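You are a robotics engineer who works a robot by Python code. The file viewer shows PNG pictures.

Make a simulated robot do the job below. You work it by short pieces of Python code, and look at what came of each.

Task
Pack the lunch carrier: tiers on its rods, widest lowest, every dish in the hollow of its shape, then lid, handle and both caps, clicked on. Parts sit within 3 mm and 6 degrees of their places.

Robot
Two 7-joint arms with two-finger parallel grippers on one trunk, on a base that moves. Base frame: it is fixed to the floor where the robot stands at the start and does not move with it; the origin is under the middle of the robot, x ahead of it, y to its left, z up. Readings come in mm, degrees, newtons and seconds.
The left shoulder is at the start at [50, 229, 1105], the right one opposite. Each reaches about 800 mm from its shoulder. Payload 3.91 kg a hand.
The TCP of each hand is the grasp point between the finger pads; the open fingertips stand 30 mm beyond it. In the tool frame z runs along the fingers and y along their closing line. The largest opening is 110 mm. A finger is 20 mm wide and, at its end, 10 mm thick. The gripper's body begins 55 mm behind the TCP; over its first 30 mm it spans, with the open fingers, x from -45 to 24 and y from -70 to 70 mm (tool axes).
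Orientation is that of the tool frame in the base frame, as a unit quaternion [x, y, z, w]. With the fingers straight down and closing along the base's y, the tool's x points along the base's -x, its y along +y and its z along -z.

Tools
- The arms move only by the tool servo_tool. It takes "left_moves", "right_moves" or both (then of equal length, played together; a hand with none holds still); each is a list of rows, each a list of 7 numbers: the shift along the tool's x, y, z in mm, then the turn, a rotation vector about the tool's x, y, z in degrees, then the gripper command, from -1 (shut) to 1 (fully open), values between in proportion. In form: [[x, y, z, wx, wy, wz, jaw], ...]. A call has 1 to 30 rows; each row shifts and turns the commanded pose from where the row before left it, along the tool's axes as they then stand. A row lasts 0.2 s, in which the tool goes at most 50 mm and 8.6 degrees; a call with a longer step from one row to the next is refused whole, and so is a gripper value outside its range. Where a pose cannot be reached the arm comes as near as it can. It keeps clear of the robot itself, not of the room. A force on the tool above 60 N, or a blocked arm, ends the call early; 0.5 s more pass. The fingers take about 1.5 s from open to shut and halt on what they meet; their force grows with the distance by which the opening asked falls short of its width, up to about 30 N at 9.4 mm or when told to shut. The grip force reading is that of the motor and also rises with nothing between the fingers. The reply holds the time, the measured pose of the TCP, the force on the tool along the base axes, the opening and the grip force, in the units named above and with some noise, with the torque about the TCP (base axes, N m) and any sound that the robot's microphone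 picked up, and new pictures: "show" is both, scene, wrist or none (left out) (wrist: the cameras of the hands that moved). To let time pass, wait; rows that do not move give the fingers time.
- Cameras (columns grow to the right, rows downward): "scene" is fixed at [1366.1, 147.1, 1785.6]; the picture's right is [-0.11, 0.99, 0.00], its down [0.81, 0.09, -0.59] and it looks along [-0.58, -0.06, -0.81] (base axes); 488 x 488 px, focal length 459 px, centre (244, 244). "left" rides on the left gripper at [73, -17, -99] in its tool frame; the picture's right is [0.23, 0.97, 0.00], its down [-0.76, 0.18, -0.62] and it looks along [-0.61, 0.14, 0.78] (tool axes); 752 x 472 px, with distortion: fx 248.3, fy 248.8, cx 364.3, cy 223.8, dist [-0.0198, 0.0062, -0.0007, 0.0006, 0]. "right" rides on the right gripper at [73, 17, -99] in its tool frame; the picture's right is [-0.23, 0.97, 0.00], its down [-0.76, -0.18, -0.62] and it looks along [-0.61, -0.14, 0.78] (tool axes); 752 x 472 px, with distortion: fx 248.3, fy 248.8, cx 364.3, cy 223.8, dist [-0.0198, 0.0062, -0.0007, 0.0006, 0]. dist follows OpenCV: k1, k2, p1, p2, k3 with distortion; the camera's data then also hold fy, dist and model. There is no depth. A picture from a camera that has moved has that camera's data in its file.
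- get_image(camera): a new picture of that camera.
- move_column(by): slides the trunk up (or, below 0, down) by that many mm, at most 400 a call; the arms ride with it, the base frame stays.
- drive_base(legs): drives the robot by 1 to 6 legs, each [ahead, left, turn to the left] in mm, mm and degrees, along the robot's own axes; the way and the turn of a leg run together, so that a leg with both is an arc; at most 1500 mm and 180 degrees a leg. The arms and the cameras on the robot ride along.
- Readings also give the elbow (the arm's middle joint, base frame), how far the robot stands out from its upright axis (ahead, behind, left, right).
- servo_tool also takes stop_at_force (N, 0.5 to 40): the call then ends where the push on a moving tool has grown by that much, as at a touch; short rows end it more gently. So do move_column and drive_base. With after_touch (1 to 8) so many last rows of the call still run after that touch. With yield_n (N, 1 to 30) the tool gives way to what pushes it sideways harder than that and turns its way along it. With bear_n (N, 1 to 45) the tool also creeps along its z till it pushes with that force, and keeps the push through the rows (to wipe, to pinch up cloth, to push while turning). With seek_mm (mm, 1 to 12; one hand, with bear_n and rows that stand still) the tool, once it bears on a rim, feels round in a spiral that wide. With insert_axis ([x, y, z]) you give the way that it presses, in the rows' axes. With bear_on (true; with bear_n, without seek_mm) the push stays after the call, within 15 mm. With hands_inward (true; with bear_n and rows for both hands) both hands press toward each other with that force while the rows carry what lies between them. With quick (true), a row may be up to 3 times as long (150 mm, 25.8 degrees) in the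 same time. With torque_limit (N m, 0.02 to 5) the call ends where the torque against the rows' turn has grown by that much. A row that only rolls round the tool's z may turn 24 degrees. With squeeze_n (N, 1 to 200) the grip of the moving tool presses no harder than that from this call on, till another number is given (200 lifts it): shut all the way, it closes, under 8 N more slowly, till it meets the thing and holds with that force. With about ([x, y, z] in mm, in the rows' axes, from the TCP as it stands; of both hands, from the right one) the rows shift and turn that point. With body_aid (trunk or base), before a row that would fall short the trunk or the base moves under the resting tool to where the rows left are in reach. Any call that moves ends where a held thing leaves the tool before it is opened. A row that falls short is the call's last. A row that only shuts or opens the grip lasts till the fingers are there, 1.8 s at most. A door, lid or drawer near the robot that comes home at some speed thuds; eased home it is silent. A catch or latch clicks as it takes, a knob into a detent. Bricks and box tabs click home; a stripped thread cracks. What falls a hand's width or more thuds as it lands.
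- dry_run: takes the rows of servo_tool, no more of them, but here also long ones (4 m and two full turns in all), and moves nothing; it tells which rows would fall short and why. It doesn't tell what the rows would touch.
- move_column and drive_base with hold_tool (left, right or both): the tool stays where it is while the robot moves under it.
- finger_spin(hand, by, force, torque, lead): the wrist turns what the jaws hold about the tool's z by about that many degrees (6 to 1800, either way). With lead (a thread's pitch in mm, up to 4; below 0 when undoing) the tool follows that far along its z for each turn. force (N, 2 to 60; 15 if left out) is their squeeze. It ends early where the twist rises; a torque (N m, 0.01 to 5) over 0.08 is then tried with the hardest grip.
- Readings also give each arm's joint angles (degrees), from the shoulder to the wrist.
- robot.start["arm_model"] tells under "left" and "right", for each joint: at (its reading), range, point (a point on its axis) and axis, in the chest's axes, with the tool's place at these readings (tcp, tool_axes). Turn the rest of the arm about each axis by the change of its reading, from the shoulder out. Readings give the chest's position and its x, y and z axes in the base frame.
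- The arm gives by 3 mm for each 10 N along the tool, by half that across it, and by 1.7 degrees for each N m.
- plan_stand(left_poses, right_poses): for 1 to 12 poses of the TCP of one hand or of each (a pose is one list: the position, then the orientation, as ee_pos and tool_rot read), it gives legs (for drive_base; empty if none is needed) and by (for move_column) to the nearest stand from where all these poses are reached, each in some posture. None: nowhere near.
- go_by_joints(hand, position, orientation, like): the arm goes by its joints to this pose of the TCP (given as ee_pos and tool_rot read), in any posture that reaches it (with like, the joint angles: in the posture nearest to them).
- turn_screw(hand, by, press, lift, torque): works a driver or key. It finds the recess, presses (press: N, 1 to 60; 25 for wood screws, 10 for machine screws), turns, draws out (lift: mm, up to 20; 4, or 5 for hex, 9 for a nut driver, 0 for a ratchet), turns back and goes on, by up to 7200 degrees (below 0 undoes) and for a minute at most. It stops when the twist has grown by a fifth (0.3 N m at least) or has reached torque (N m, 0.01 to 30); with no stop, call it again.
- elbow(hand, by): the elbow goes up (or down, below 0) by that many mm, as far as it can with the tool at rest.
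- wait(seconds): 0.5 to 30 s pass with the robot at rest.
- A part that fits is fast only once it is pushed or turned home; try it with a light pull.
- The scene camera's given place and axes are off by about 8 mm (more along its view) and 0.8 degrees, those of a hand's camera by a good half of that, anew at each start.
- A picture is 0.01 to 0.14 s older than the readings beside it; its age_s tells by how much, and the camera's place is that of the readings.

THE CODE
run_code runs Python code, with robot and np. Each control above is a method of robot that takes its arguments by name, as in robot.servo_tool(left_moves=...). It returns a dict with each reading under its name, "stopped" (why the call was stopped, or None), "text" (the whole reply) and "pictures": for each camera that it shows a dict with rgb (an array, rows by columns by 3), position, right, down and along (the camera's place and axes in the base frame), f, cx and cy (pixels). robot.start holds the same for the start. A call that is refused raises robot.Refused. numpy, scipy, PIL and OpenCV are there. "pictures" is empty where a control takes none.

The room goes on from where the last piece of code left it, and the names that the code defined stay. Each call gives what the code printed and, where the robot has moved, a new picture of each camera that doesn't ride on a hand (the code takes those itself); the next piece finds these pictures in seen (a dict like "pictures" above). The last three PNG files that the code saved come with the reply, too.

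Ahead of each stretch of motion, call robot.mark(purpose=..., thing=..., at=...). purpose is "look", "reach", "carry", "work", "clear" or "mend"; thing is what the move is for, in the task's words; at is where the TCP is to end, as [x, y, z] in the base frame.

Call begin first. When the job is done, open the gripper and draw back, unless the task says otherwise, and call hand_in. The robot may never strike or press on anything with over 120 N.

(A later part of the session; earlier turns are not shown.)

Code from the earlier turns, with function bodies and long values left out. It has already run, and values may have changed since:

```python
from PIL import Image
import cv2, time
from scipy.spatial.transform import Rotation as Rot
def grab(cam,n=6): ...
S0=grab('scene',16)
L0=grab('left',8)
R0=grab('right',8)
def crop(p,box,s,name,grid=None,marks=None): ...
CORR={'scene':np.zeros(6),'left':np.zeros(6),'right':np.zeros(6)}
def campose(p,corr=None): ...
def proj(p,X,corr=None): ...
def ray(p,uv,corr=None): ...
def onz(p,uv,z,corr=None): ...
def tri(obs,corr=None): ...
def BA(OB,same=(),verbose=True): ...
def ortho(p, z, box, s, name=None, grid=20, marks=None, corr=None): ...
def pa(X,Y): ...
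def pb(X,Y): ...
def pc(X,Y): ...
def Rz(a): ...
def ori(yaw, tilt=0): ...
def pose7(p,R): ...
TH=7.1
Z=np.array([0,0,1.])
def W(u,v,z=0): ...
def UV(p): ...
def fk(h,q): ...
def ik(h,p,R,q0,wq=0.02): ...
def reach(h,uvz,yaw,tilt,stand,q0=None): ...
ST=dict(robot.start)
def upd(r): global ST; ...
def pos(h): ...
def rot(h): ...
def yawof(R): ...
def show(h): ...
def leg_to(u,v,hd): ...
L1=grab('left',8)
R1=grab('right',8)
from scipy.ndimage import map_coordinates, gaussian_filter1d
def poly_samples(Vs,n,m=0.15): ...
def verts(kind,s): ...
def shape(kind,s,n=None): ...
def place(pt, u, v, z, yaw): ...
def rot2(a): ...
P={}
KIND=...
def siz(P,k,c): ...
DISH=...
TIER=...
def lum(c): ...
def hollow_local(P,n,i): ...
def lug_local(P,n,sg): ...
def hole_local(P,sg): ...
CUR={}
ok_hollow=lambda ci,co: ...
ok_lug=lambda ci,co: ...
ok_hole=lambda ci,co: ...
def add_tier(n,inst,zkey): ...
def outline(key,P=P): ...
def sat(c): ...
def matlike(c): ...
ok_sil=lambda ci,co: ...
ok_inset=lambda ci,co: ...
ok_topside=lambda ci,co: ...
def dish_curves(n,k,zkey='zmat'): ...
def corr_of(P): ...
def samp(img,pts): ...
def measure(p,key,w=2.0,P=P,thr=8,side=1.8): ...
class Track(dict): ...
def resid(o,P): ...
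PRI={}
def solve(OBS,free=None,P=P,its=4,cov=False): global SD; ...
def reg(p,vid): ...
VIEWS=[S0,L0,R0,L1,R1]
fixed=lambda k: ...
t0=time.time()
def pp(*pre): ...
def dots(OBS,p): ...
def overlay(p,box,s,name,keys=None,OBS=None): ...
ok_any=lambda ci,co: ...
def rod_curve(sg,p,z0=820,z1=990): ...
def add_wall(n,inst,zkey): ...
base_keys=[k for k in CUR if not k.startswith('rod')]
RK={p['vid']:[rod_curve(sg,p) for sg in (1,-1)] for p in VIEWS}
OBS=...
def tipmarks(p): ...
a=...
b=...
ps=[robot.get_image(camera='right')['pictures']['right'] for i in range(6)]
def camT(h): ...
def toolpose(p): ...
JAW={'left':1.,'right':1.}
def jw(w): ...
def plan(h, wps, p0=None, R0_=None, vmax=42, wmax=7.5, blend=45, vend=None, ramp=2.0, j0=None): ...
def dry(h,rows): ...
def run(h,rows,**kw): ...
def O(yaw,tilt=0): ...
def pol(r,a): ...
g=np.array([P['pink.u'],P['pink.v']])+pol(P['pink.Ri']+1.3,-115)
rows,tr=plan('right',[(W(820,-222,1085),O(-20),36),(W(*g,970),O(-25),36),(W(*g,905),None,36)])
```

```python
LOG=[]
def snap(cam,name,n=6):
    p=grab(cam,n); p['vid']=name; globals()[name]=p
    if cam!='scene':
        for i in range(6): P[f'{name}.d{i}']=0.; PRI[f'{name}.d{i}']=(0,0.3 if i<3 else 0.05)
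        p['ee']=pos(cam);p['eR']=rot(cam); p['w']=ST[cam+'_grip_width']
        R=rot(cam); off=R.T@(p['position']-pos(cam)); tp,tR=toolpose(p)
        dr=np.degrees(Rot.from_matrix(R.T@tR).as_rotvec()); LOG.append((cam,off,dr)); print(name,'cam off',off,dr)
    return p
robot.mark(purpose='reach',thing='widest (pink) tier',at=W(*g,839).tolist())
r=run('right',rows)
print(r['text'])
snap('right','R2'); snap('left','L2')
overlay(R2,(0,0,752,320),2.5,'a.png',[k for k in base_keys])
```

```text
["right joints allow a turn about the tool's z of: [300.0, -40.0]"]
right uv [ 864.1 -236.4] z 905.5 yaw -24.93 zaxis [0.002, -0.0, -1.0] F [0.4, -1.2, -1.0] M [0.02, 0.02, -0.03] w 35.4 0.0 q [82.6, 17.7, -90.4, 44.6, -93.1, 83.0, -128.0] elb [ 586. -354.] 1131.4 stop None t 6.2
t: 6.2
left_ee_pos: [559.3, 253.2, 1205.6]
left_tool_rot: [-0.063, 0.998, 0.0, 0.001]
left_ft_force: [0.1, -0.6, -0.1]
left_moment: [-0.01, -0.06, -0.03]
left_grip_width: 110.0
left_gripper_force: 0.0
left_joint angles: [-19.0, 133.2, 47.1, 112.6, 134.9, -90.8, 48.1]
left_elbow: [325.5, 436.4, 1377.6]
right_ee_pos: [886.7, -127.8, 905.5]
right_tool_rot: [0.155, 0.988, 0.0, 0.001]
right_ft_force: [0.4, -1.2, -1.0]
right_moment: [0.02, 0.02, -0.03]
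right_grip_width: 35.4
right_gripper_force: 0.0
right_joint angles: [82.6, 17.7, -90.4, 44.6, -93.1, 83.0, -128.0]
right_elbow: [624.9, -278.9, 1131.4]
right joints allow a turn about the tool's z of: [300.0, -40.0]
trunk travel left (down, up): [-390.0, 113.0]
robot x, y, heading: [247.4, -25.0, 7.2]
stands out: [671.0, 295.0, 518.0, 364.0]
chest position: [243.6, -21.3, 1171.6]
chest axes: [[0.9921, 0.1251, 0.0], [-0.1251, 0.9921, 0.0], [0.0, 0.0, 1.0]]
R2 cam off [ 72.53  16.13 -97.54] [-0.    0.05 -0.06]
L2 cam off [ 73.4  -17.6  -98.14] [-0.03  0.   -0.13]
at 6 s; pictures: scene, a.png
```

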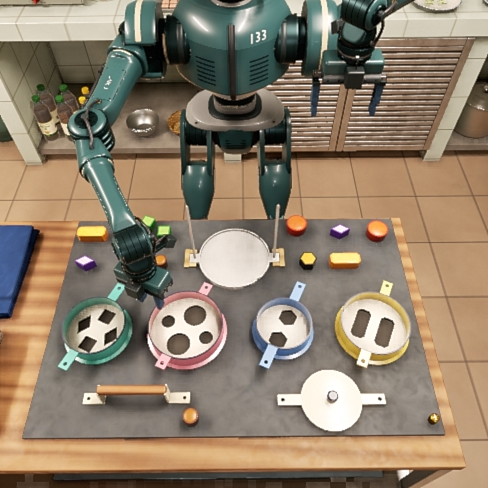

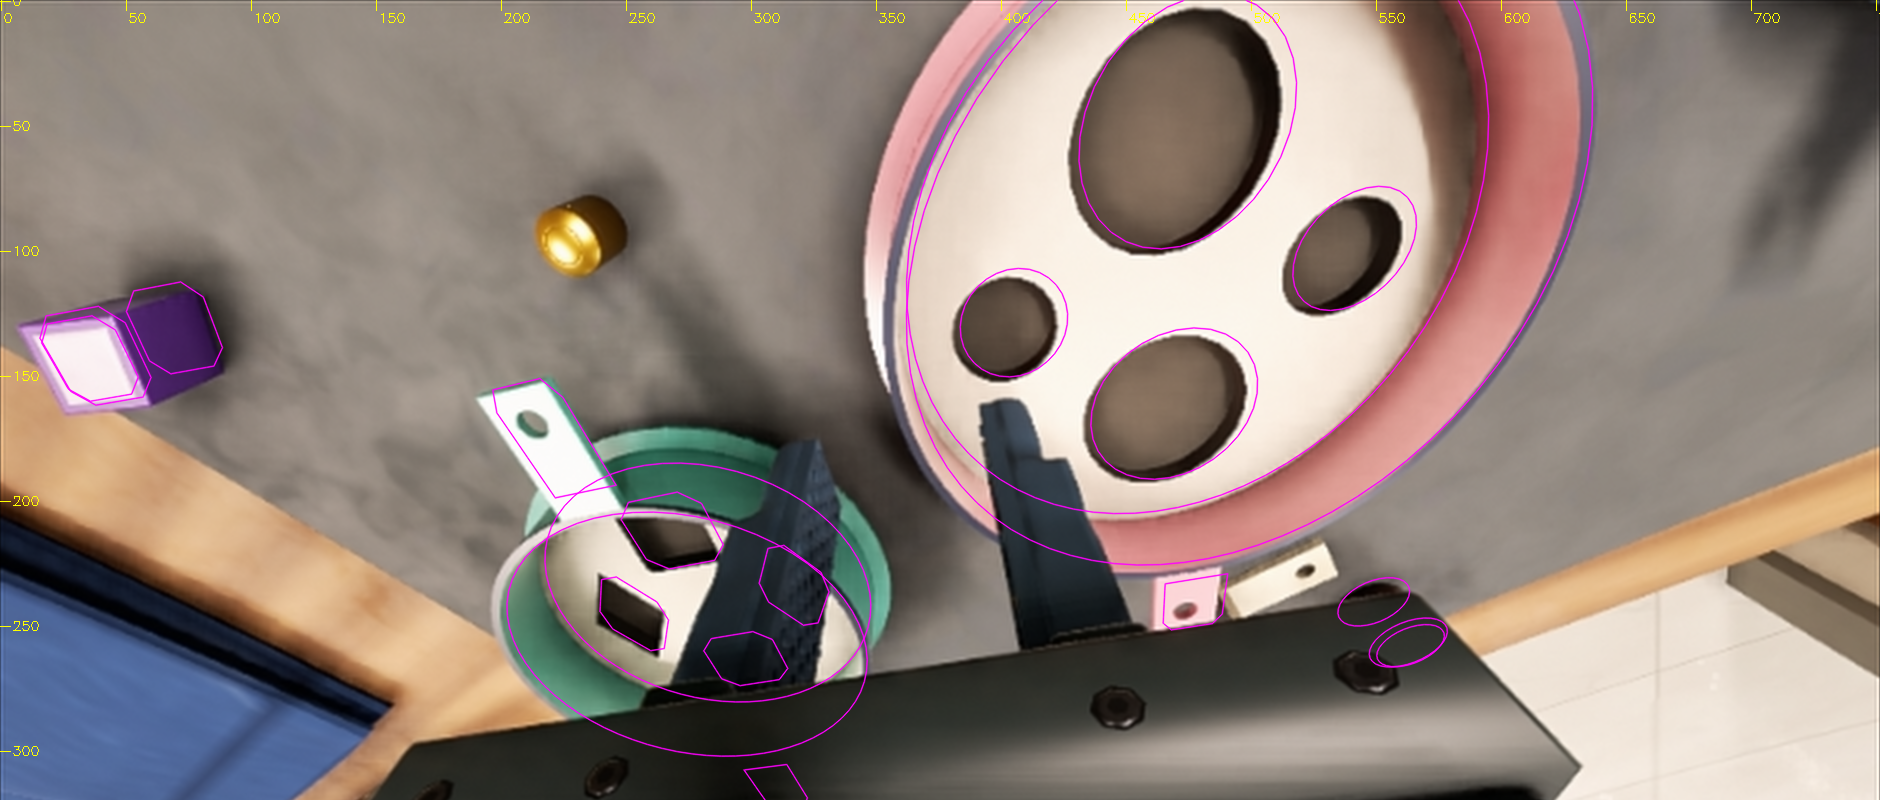

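```python
print(R2['position'],R2['age_s'])
for i in range(3):
    r=upd(robot.wait(seconds=0.5))
    for h in ['right','left']:
        rr=robot.get_image(camera=h); p=rr['pictures'][h]
        print(h,r['t'],pos(h),p['position'],rot(h).T@(p['position']-pos(h)),p['along'].tolist(),r['chest position'],r[h+'_joint angles'])
Rb=grab('right',4)
import cv2
g1_=cv2.cvtColor(R2['rgb'],cv2.COLOR_RGB2GRAY)[20:200,380:600];g2_=cv2.cvtColor(Rb['rgb'],cv2.COLOR_RGB2GRAY)[20:200,380:600]
print(cv2.phaseCorrelate(g1_,g2_))
```

```text
[ 822.4  -90.2 1002.9] 0.031
right 6.7 [ 886.7 -128.   905.8] [ 822.4  -90.3 1003.2] [ 72.59  16.42 -97.48] [0.5357, -0.32, -0.7814] [243.6, -21.4, 1171.6] [82.6, 17.8, -90.4, 44.7, -93.1, 83.0, -127.9]
left 6.7 [ 559.3  253.2 1205.6] [ 488.5  226.5 1303.6] [ 73.6  -17.58 -98.  ] [0.5851, 0.2183, -0.781] [243.6, -21.4, 1171.6] [-19.0, 133.2, 47.1, 112.6, 134.9, -90.8, 48.1]
right 7.2 [ 886.7 -128.1  906. ] [ 822.4  -90.4 1003.4] [ 72.59  16.42 -97.48] [0.5358, -0.32, -0.7814] [243.6, -21.4, 1171.6] [82.7, 17.8, -90.4, 44.7, -93.1, 83.0, -127.9]
left 7.2 [ 559.3  253.2 1205.6] [ 488.5  226.5 1303.7] [ 73.4  -17.6  -98.24] [0.5852, 0.2183, -0.7809] [243.6, -21.4, 1171.6] [-19.0, 133.1, 47.1, 112.6, 134.9, -90.8, 48.1]
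right 7.7 [ 886.7 -128.1  906. ] [ 822.4  -90.4 1003.4] [ 72.59  16.42 -97.48] [0.5357, -0.3201, -0.7814] [243.6, -21.4, 1171.6] [82.7, 17.8, -90.4, 44.7, -93.1, 83.0, -127.9]
left 7.7 [ 559.3  253.2 1205.6] [ 488.5  226.5 1303.7] [ 73.4  -17.6  -98.24] [0.5852, 0.2183, -0.7809] [243.6, -21.4, 1171.6] [-19.0, 133.1, 47.1, 112.6, 134.9, -90.8, 48.1]
((0.5695289939624644, -0.6038882939642747), 0.9685478514683099)
at 8 s; pictures: scene
```

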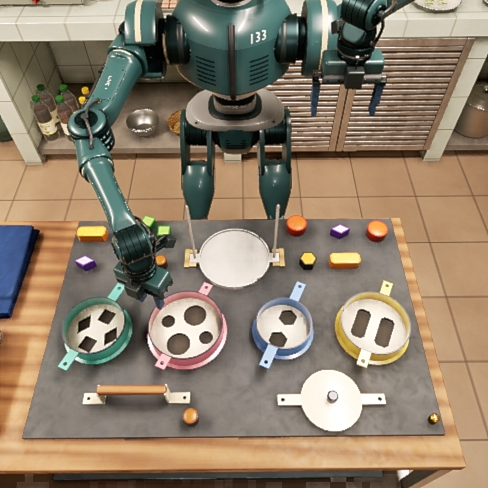

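```python
snap('right','R2')
R0['ee']=np.array(robot.start['right_ee_pos']);L0['ee']=np.array(robot.start['left_ee_pos'])
R1['ee']=np.array([661.4,-38.9,1135.9]);L1['ee']=np.array([559.3,253.1,1205.4])
_campose=campose
def vcorr(p,P=P):
    c=corr_of(P)
    if 'vid' in p and p['vid']+'.d0' in P: c[p['cam']]=c[p['cam']]+np.array([P[f"{p['vid']}.d{i}"] for i in range(6)])
    return c
import inspect
def campose(p,corr=None):
    if corr is None: corr=vcorr(p)
    return _campose(p,corr)
_measure=measure
def measure(p,key,w=2.0,P=P,thr=8,side=1.8):
    Q=dict(P); c=vcorr(p,P)[p['cam']]
    for i in range(6): Q[f"{p['cam']}.c{i}"]=c[i]
    return _measure(p,key,w,Q,thr,side)
def lock(p,keys,ws=(8,4,2)):
    v=p['vid']; old={k:PRI[k] for k in PRI if k.startswith(v+'.d')}
    for i in range(3): PRI[f'{v}.d{i}']=(0,3)
    for w in ws:
        o=[o for k in keys for o in [measure(p,k,w)] if o]; s=solve(o,lambda k:k.startswith(v+'.d'),its=3)
    PRI.update(old); print(v,s,np.array([P[f'{v}.d{i}'] for i in range(6)]))
lock(R2,[k for k in base_keys if k.startswith(('pink.h','green.h','green.lug'))])
VIEWS=[S0,L0,R0,L1,R1,R2]; RK['R2']=[]
for p in VIEWS[1:]:
    for i in range(6): PRI[f"{p['vid']}.d{i}"]=(0,2.0 if i<3 else 0.05)
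for w in [2,1.2]:
    OBS=[o for p in VIEWS for k in base_keys+RK[p['vid']] for o in [measure(p,k,w,thr=5 if k.startswith('rod') else 8)] if o]
    print(w,solve(OBS,fixed,its=3))
def viewrep():
  for p in VIEWS:
    if p['cam']=='scene': continue
    Rc=np.array([p['right'],p['down'],p['along']]).T; tp,tR=toolpose(p)
    d=np.array([P[f"{p['vid']}.d{i}"] for i in range(6)])
    print(p['vid'],'fit (tool axes)',tR.T@Rc@d[:3],d[3:],' ee-derived minus given',tR.T@(p['ee']-tp))
viewrep(); pp('scene','left','right','z','pink.u','pink.v','rod')
```

```text
R2 cam off [ 72.59  16.42 -97.48] [ 0.1   0.01 -0.02]
R2 (192, 0.16646468953559243) [ 2.48 -1.5  -1.64 -0.02  0.02  0.01]
2 (4571, 0.1940528769254531)
1.2 (4335, 0.17758818257929776)
L0 fit (tool axes) [ 1.25 -0.29 -1.67] [ 0.04  0.02 -0.01]  ee-derived minus given [-1.02  0.1   0.81]
R0 fit (tool axes) [-0.99  0.59  0.33] [-0.06 -0.02  0.06]  ee-derived minus given [-0.45 -1.34 -1.7 ]
L1 fit (tool axes) [ 1.54 -0.61 -0.58] [-0.   -0.05  0.08]  ee-derived minus given [-0.48  0.37 -0.77]
R1 fit (tool axes) [-1.1  -0.56  0.85] [ 0.03  0.01 -0.04]  ee-derived minus given [-1.41 -1.33 -2.15]
R2 fit (tool axes) [0.7  1.45 0.81] [-0.01  0.04 -0.04]  ee-derived minus given [ 0.4   0.72 -1.5 ]
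{'zmat': 787.27, 'zins': 16.48, 'ztop': 48.21, 'rodd': 6.0, 'pink.u': 899.01, 'pink.v': -161.58, 'scene.c0': -1.14, 'scene.c1': 1.14, 'scene.c2': -0.82, 'scene.c3': 0.39, 'scene.c4': -0.69, 'scene.c5': -0.15, 'scene.bias': 0.37, 'left.c0': -0.1, 'left.c1': -0.35, 'left.c2': -3.59, 'left.c3': 0.35, 'left.c4': -0.23, 'left.c5': 0.57, 'left.bias': 0.51, 'right.c0': 0.68, 'right.c1': -0.17, 'right.c2': 2.19, 'right.c3': -0.35, 'right.c4': 0.31, 'right.c5': -0.2, 'right.bias': 0.36, 'rod.d': 6.57, 'rod1.u': 689.96, 'rod1.v': 52.21, 'rod-1.u': 689.29, 'rod-1.v': -155.12, 'zfl': 3.0, 'zrim': 47.75}
at 8 s; pictures: none, as the robot has not moved
```

```python
def projtool(p,Xt):
    h=p['cam']; tp,tR=toolpose(p); return proj(p,tp+np.asarray(Xt,float)@tR.T,corr_of(P))
def fingers(p,w):
    mk=[]
    for s in (1,-1):
        y=s*w/2
        mk.append(projtool(p,[[10,y,-20],[10,y,30],[-10,y,30],[-10,y,-20]]))
        mk.append(projtool(p,[[10,y,30],[10,y+s*10,30],[10,y+s*10,10]]))
    return mk
crop(R2,(250,140,470,290),7,'a.png',10,fingers(R2,35.4))
a=np.hstack([crop(R1,(210,170,310,290),8,None,10,fingers(R1,109.7)),crop(R1,(445,130,555,250),8,None,10,fingers(R1,109.7))]);Image.fromarray(a).save('b.png')
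a=np.hstack([crop(L1,(190,135,290,255),8,None,10,fingers(L1,110)),crop(L1,(430,175,540,295),8,None,10,fingers(L1,110))]);Image.fromarray(a).save('c.png')
```

```text
at 8 s; pictures: a.png, b.png, c.png
```

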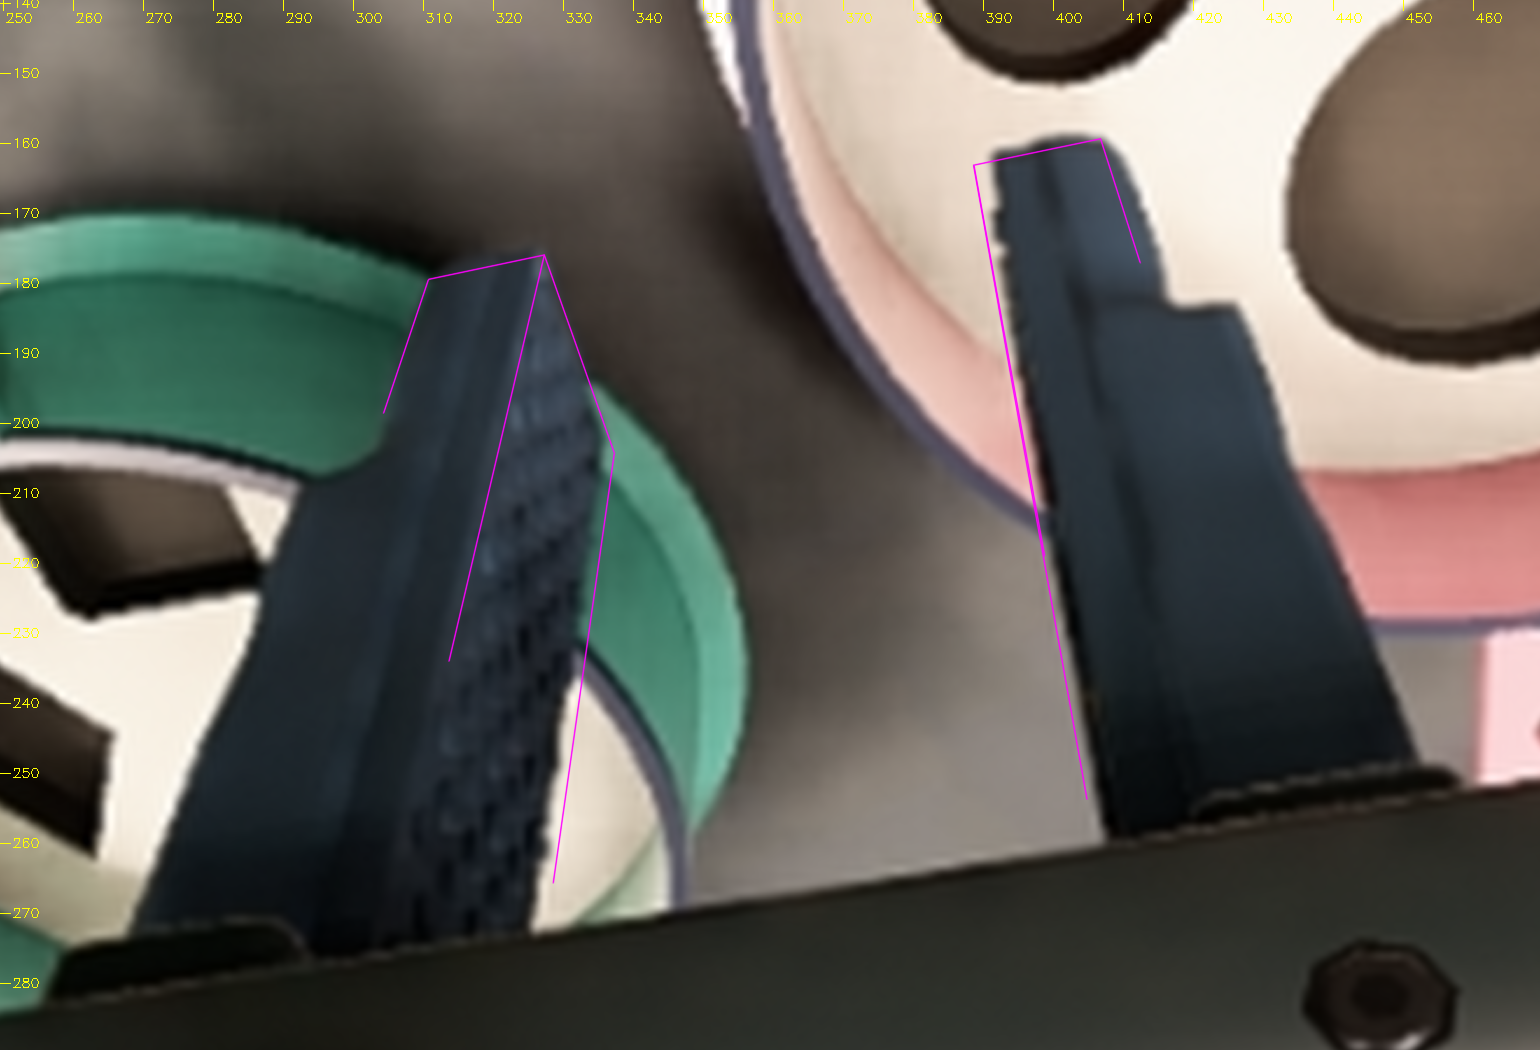

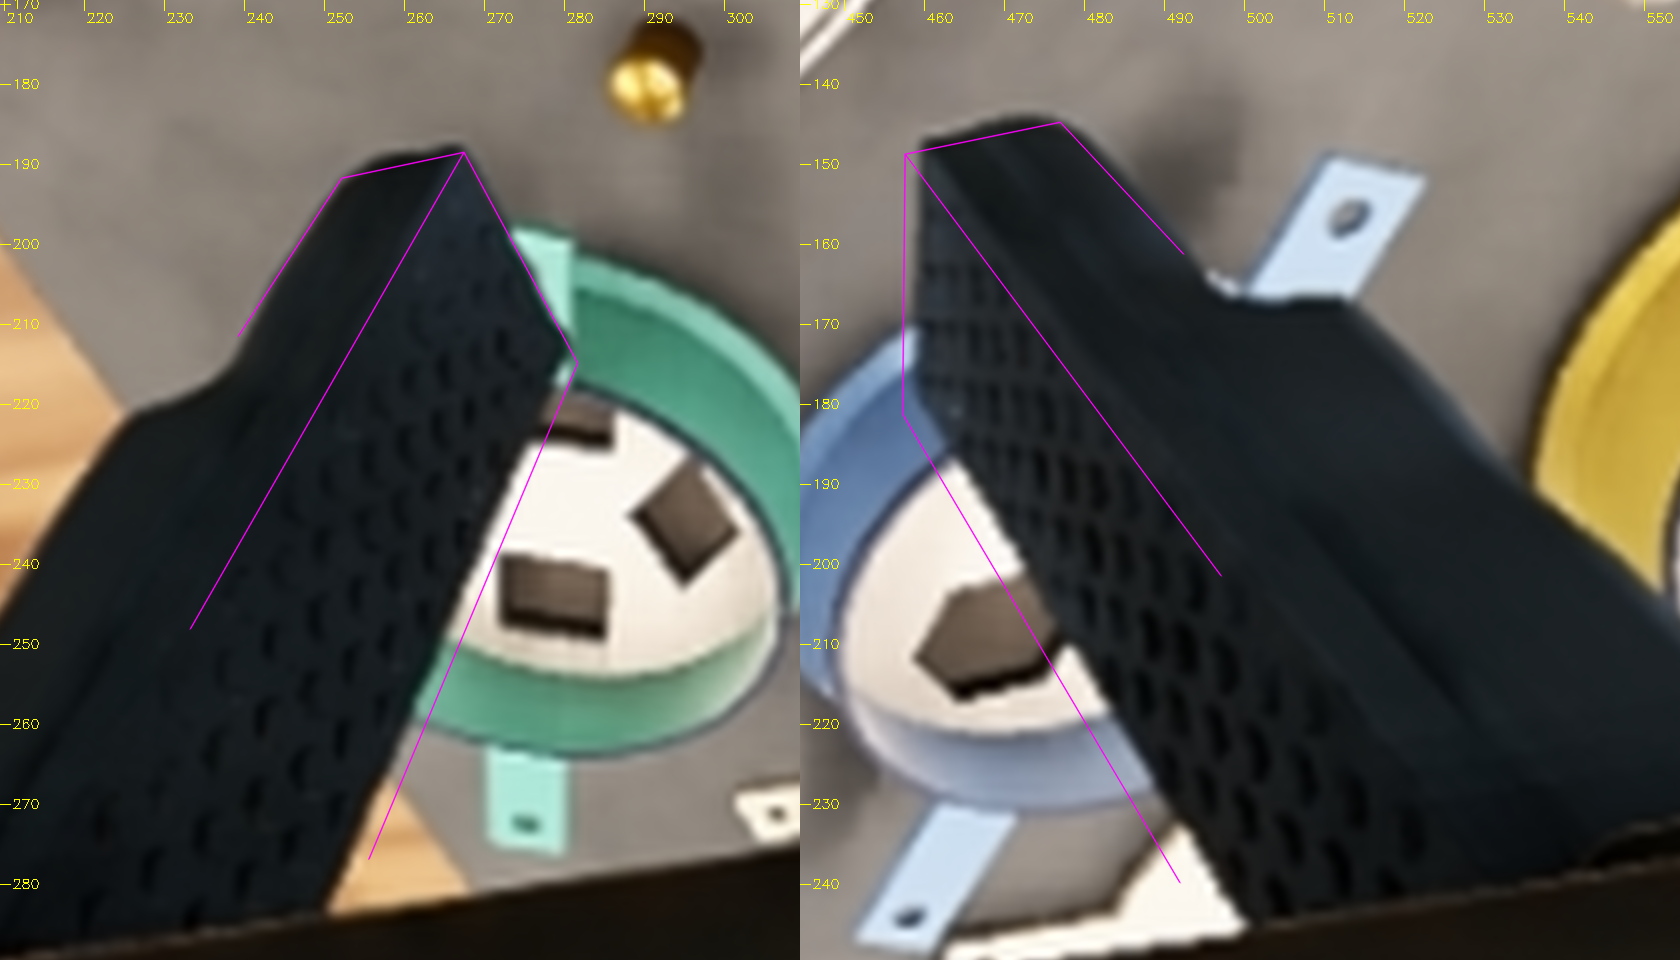

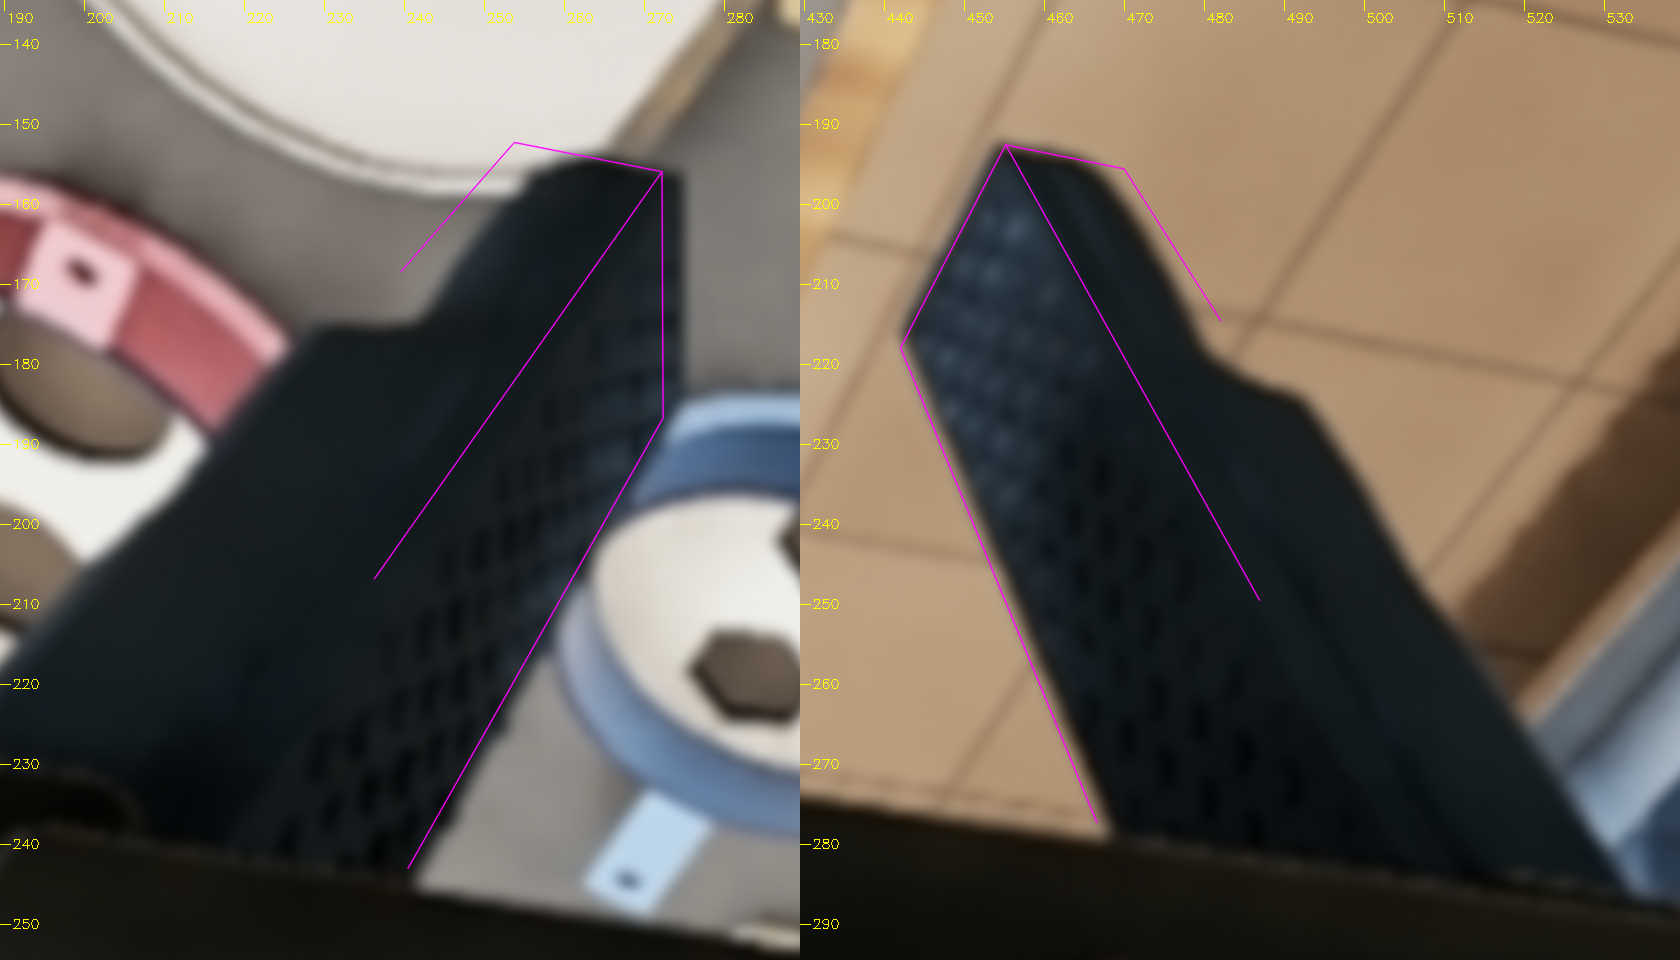

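```python
P['pad']=0.;PRI['pad']=(0,0.3)
FOBS=[]
def finger_obs(p,w):
    q={k:v for k,v in p.items() if k!='vid'}; tp,tR=toolpose(p); out=[]
    cy=camT(p['cam'])[0][1]
    for s in (1,-1):
        segs=[((9,0,30),(-9,0,30),(0,-s,1),8),((-10,0,27),(-10,0,-15),(-1,-s,0),12),((10,s*1,30),(10,s*5,30),(1,0,1),4)]
        if s*(s*w/2-cy)<8: segs=[((10,0,27),(10,0,-15),(0,-s,0),12),segs[2]]
        X=[];T=[];N=[]
        for a,b,n,k in segs:
            a=np.array(a,float);b=np.array(b,float); X+=list(a+(b-a)*np.linspace(0,1,k)[:,None]);T+=[(b-a)/np.linalg.norm(b-a)]*k;N+=[n]*k
        X=np.array(X);T=np.array(T);N=np.array(N,float); key=f"fing{s}.{p['vid']}"
        CUR[key]=(lambda P,X=X,T=T,s=s:(tp+(X+[0,s*(w/2+P['pad']),0])@tR.T,T@tR.T),lambda ci,co:(lum(ci)<75)&(lum(co)>100),0,lambda P,t,N=N:N@tR.T)
        o=measure(q,key,3.5)
        if o: o['sig']=0.6; out.append(o)
    return out
for p,w in [(R0,109.7),(R1,109.7),(R2,35.4),(L0,110),(L1,110)]: FOBS+=finger_obs(p,w)
def centre_prior(p,s=0.8):
    tp,tR=toolpose(p); Rc=np.array([p['right'],p['down'],p['along']]).T; m=0.5*Rc.T@(p['ee']-tp)
    for i in range(3): PRI[f"{p['vid']}.d{i}"]=(m[i],s)
for p in VIEWS[1:]: centre_prior(p)
print(solve(OBS+FOBS,fixed,its=4))
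viewrep(); pp('scene','left','right','z','pink.u','pink.v','pink.R','rod','pad')
print([ (o['key'],(resid(o,P)*.6).round(1).tolist()) for o in FOBS if 'R2' in o['key'] or 'L1' in o['key'] or 'R1' in o['key']])
def truetool(p):
    tp,tR=toolpose(p); Rc=np.array([p['right'],p['down'],p['along']]).T
    d=np.array([P[f"{p['vid']}.d{i}"] for i in range(6)])
    dR=Rot.from_rotvec(Rc@np.radians(d[3:])).as_matrix(); c=p['position']+Rc@d[:3]
    return c+dR@(tp-p['position']),dR@tR
tp,tR=truetool(R2); print(UV(tp),tp[2],yawof(tR))
g=np.array([P['pink.u'],P['pink.v']])+pol(P['pink.Ri']+1.3,P['pink.yaw']-90); print(g)
```

```text
(4510, 0.18040486774268133)
L0 fit (tool axes) [-0.53 -0.04  0.09] [ 0.03  0.02 -0.01]  ee-derived minus given [-1.02  0.1   0.81]
R0 fit (tool axes) [-0.31  0.02 -1.55] [-0.06  0.    0.05]  ee-derived minus given [-0.45 -1.34 -1.7 ]
L1 fit (tool axes) [-0.43 -0.5   1.04] [ 0.   -0.06  0.08]  ee-derived minus given [-0.48  0.37 -0.77]
R1 fit (tool axes) [-0.46 -1.19 -1.17] [ 0.03  0.02 -0.04]  ee-derived minus given [-1.41 -1.33 -2.15]
R2 fit (tool axes) [ 0.81  1.04 -1.02] [-0.    0.05 -0.04]  ee-derived minus given [ 0.4   0.72 -1.5 ]
{'zmat': 788.67, 'zins': 16.54, 'ztop': 48.29, 'rodd': 6.0, 'pink.u': 899.89, 'pink.v': -162.74, 'pink.R': 84, 'scene.c0': -2.36, 'scene.c1': 0.99, 'scene.c2': -3.32, 'scene.c3': 0.39, 'scene.c4': -0.67, 'scene.c5': -0.13, 'scene.bias': 0.38, 'left.c0': -0.69, 'left.c1': 0.88, 'left.c2': -7.18, 'left.c3': 0.36, 'left.c4': -0.23, 'left.c5': 0.59, 'left.bias': 0.52, 'right.c0': 0.72, 'right.c1': 0.77, 'right.c2': 3.25, 'right.c3': -0.34, 'right.c4': 0.28, 'right.c5': -0.18, 'right.bias': 0.37, 'rod.d': 6.57, 'rod1.u': 690.81, 'rod1.v': 51.31, 'rod-1.u': 690.02, 'rod-1.v': -156.15, 'pink.Ri': 82.44, 'pink.Rf': 89.0, 'zfl':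 3.0, 'zrim': 47.86, 'pad': 0.27}
[('fing1.R1', [0.3, 0.2, -0.0, 0.0, -0.3, -0.0, -0.5, 0.8, 0.4, 0.4, 0.5, 0.5, 0.4, 0.2, 0.5, 0.4, 0.5, 0.5, 0.6, 0.2]), ('fing-1.R1', [-0.8, -0.8, -1.1, -0.6, -0.6, 0.1, 0.3, -0.2, 0.1, 0.0, -0.0, 0.1, -0.1, -0.2, 0.2, -0.1, 0.1, 0.3, 0.5, 0.3, -0.1]), ('fing1.R2', [1.0, 0.9, -0.3, 0.2, -0.6, -0.5, -0.8, -0.9, -0.8, -0.7, -0.7, -0.7, 0.3, 0.6, 0.2]), ('fing-1.R2', [0.3, 1.1, 0.4, 0.4, -1.7, 0.2, 0.5, 0.5, 0.7, 0.8]), ('fing1.L1', [-0.2, -0.2, -0.1, -0.1, -0.2, -0.2, -0.2, 0.4, 0.0, 0.1, -0.0, 0.1, 0.1, 0.1, 0.1, 0.1, 0.0, 0.2, 0.2, 0.3, 0.4, 0.4, 0.2, 0.1]), ('fing-1.L1', [-0.3, -0.4, -0.5, -0.4, -0.3, -0.4, -0.3, 0.1, 0.1, 0.2, 0.2, -0.6, 0.1, 0.3, 0.1, 0.3, 0.2, -0.3, 0.3, -0.3, 0.5, 0.2, -0.1, 0.2])]
[ 863.9  -236.16] 905.5266716979899 -24.843454098268012
[ 864.34 -238.56]
at 8 s; pictures: none, as the robot has not moved
```

```python
def centre_prior(p,s=0.6):
    tp,tR=toolpose(p); Rc=np.array([p['right'],p['down'],p['along']]).T; m=0.8*Rc.T@(p['ee']-tp)
    for i in range(3): PRI[f"{p['vid']}.d{i}"]=(m[i],s)
    return m
for p in VIEWS[1:]: centre_prior(p)
solve(OBS+FOBS,fixed,its=3); pp('zmat','pink.u','pink.v','rod','left','right')
tp,tR=truetool(R2); g=np.array([P['pink.u'],P['pink.v']])+pol(P['pink.Ri']+1.3,P['pink.yaw']-90); zg=P['zmat']+P['zins']+5+30
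print(UV(tp),tp[2],g,zg)
rows,_=plan('right',[(W(*g,zg+35),O(P['pink.yaw']),24),(W(*g,zg),None,24)],tp,tR,vmax=22,blend=10)
rows+=[[0,0,0,0,0,0,-1]]
r=run('right',rows)
snap('right','R3'); snap('scene','S3')
overlay(R3,(0,0,752,320),2.5,'a.png',[k for k in base_keys if k.startswith(('pink','green'))])
```

```text
{'zmat': 789.11, 'rodd': 6.0, 'pink.u': 900.06, 'pink.v': -162.83, 'left.c0': -0.71, 'left.c1': 0.92, 'left.c2': -7.4, 'left.c3': 0.36, 'left.c4': -0.23, 'left.c5': 0.58, 'left.bias': 0.52, 'right.c0': 0.69, 'right.c1': 0.82, 'right.c2': 3.07, 'right.c3': -0.34, 'right.c4': 0.29, 'right.c5': -0.19, 'right.bias': 0.38, 'rod.d': 6.57, 'rod1.u': 690.93, 'rod1.v': 51.23, 'rod-1.u': 690.16, 'rod-1.v': -156.27}
[ 864.15 -236.3 ] 905.8506057585844 [ 864.52 -238.66] 840.6539850727327
["right joints allow a turn about the tool's z of: [300.0, -40.0]"]
right uv [ 865.2 -239.7] z 838.4 yaw -25.4 zaxis [-0.0, -0.002, -1.0] F [-0.3, 0.3, -0.1] M [-0.02, -0.01, 0.02] w 2.8 30.5 q [76.6, 13.8, -91.3, 35.9, -94.1, 76.8, -131.9] elb [ 587. -336.] 1098.5 stop None t 9.8
R3 cam off [ 73.83  17.4  -98.16] [-0.08 -0.03 -0.06]
at 10 s; pictures: scene, a.png
```

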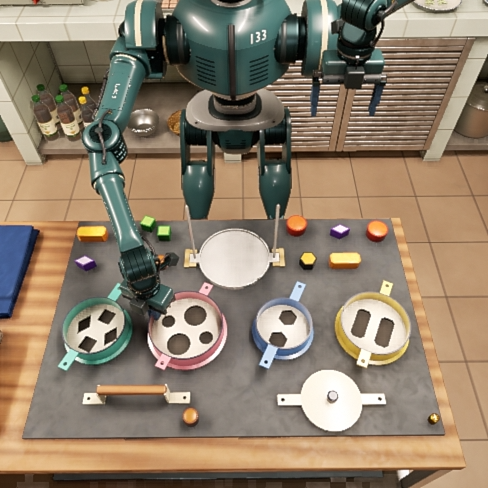

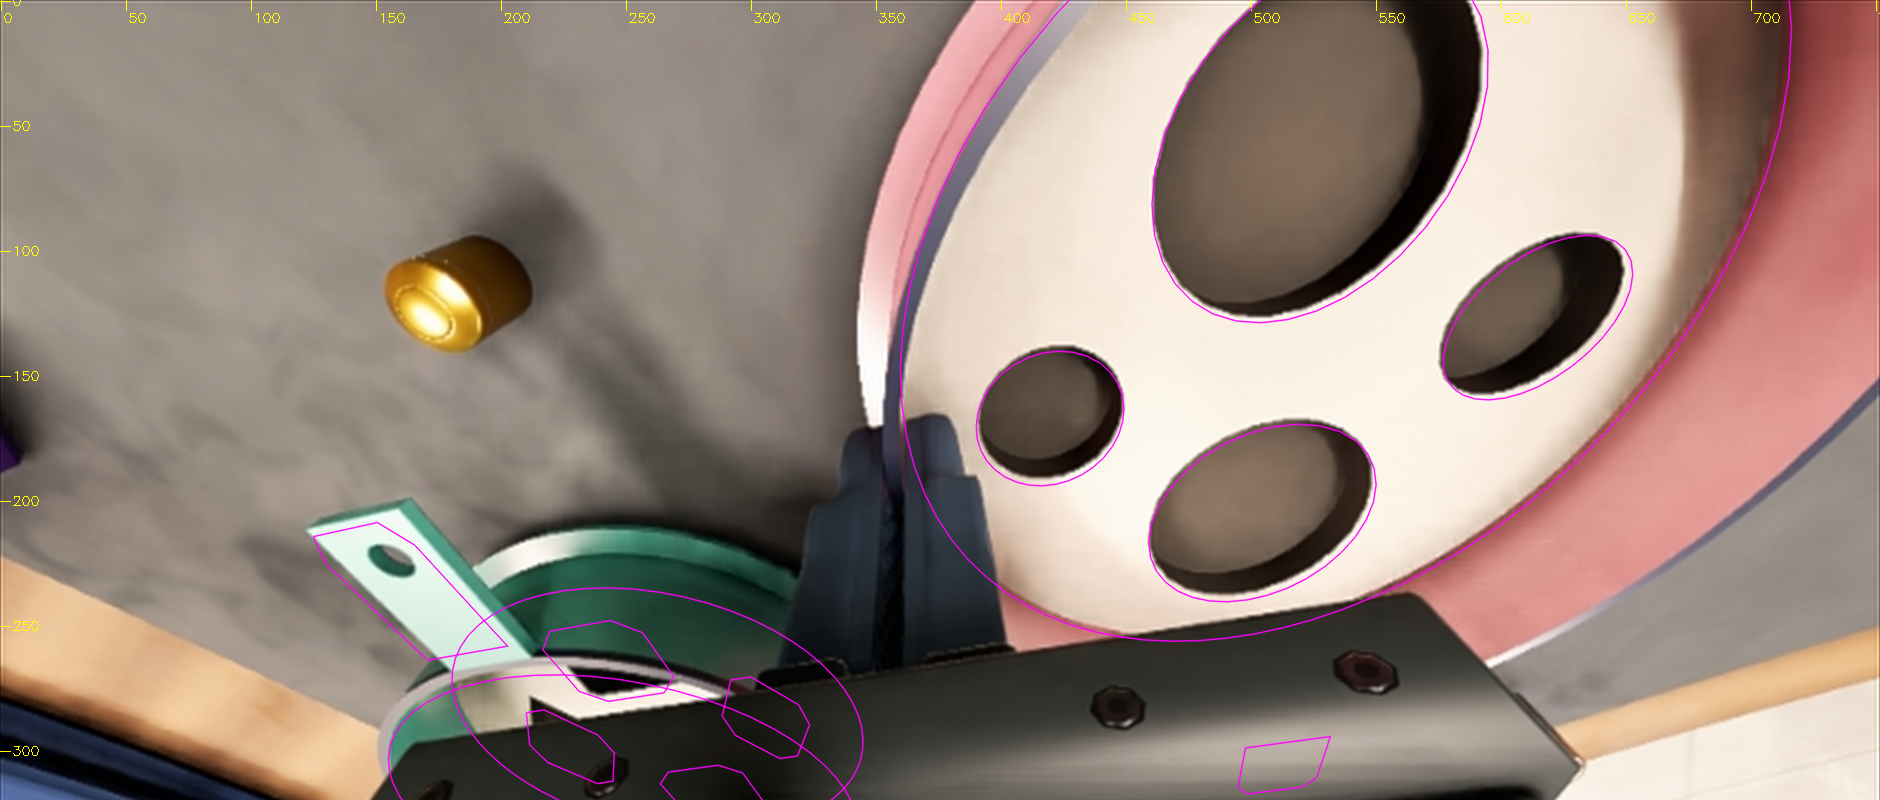

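```python
def truetool(p,P=P):
    if '_tp' not in p: p['_tp']=toolpose(p); p['_Rc']=np.array([p['right'],p['down'],p['along']]).T
    tp,tR=p['_tp']; Rc=p['_Rc']; d=np.array([P[f"{p['vid']}.d{i}"] for i in range(6)])
    dR=Rot.from_rotvec(Rc@np.radians(d[3:])).as_matrix(); c=p['position']+Rc@d[:3]
    return c+dR@(tp-p['position']),dR@tR
HELD={}
def held_init(name,hv,X,R):
    tp,tR=truetool(hv); HELD[name]=(tR.T@(X-tp),tR.T@R)
    for i in range(6): P[f'{name}.q{i}']=0.; PRI[f'{name}.q{i}']=(0,4)
def held_tool(name,P=P):
    t,R=HELD[name]; q=np.array([P[f'{name}.q{i}'] for i in range(6)]); return t+q[:3],Rot.from_rotvec(np.radians(q[3:])).as_matrix()@R
def held_world(name,hv,P=P):
    t,R=held_tool(name,P); tp,tR=truetool(hv,P); return tp+tR@t,tR@R
def place3(pt,z,pose):
    p,t=pt; X,R=pose; return np.c_[p,np.full(len(p),z)]@R.T+X,np.c_[t,0*t[:,0]]@R.T
def held_tier_keys(n,name,hv):
    pre=f"{name}@{hv['vid']}"; ks=[]
    for i in range(len(TIER[n][1])):
        CUR[f'{pre}.h{i}']=(lambda P,i=i:place3(hollow_local(P,n,i),P['zins'],held_world(name,hv,P)),ok_hollow); ks.append(f'{pre}.h{i}')
    for sg in (1,-1):
        CUR[f'{pre}.lug{sg}']=(lambda P,sg=sg:place3(lug_local(P,n,sg),P['ztop'],held_world(name,hv,P)),ok_lug); ks.append(f'{pre}.lug{sg}')
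    return ks
def fit(pairs,free,ws=(6,3,1.5),extra=()):
    for w in ws:
        o=[o for p,ks in pairs for k in ks for o in [measure(p,k,w if p['cam']!='scene' else min(w,3))] if o]; s=solve(o+list(extra),free,its=3)
    print('fit',s); return o
centre_prior(R3,1.5)
o3=fit([(R3,['green.lug-1','green.h1']+[f'pink.h{i}' for i in range(4)])],lambda k:k.startswith('R3.d'),(8,4,2))
tp,tR=truetool(R3); print(UV(tp),tp[2],yawof(tR))
held_init('Hp',R3,W(P['pink.u'],P['pink.v'],P['zmat']),Rz(TH+P['pink.yaw']))
ks=held_tier_keys('pink','Hp',R3); o=fit([(R3,ks[:4])],lambda k:k.startswith('Hp.'),(3,1.5)); print(held_tool('Hp'))
def tool_for(name,X,R):
    t,Rh=held_tool(name); Rt=R@Rh.T; return X-Rt@t,Rt
def rodmid():
    a=np.array([P['rod1.u'],P['rod1.v']]);b=np.array([P['rod-1.u'],P['rod-1.v']]); d=b-a
    return (a+b)/2,np.degrees(np.arctan2(d[1],d[0]))
cm,cy=rodmid(); print(cm,cy)
def TF(name,u,v,z,yaw): return tool_for(name,W(u,v,z),Rz(TH+yaw))
z0=P['zmat']
wps=[(*TF('Hp',900,-163,z0+50,-25),None,25),(*TF('Hp',870,-145,z0+215,-45),None),(*TF('Hp',790,-100,z0+238,-70),None),(*TF('Hp',*cm,z0+235,cy),None,30),(*TF('Hp',*cm,1002+10-45,cy),None,20)]
rows,tr=plan('right',wps,tp,tR,vmax=36,blend=[25,45,40,22]); print(len(rows),dry('right',rows),UV(wps[-1][0]),wps[-1][0][2])
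robot.mark(purpose='carry',thing='widest (pink) tier',at=(wps[-1][0]-Z*170).tolist())
r=run('right',rows)
snap('right','R4');snap('scene','S4');snap('left','L4')
ks4=held_tier_keys('pink','Hp',R4)
overlay(R4,(0,0,752,320),2.5,'a.png',ks4+[k for k in base_keys if k.endswith('.in')]); overlay(L4,(0,0,400,280),4,'b.png',ks4); overlay(S4,(160,150,310,270),10,'c.png',ks4)
```

```text
fit (153, 0.1810541851902574)
[ 864.92 -239.48] 839.798915334145 -25.1833313141656
fit (121, 0.17113237550801352)
(array([ 0.74, 84.41, 50.96]), array([[-1.,  0.,  0.],
       [ 0.,  1., -0.],
       [-0., -0., -1.]]))
[690.54 -52.52] -90.21301644028517
20 every row is in reach [606.14 -52.95] 1017.9681167178782
["right joints allow a turn about the tool's z of: [170.0, -170.0]"]
right uv [606.7 -52.3] z 1019.7 yaw -90.21 zaxis [-0.008, -0.001, -1.0] F [-0.1, 0.2, -1.5] M [0.01, 0.2, -0.02] w 2.7 29.8 q [96.5, 17.3, -89.8, 107.6, -83.0, 90.1, 0.6] elb [ 590. -350.] 1205.2 stop None t 14.3
R4 cam off [ 74.79  16.67 -97.91] [-0.07  0.06  0.  ]
L4 cam off [ 73.6  -17.58 -98.1 ] [-0.02 -0.1  -0.13]
at 14 s; pictures: scene, a.png, b.png, c.png
```

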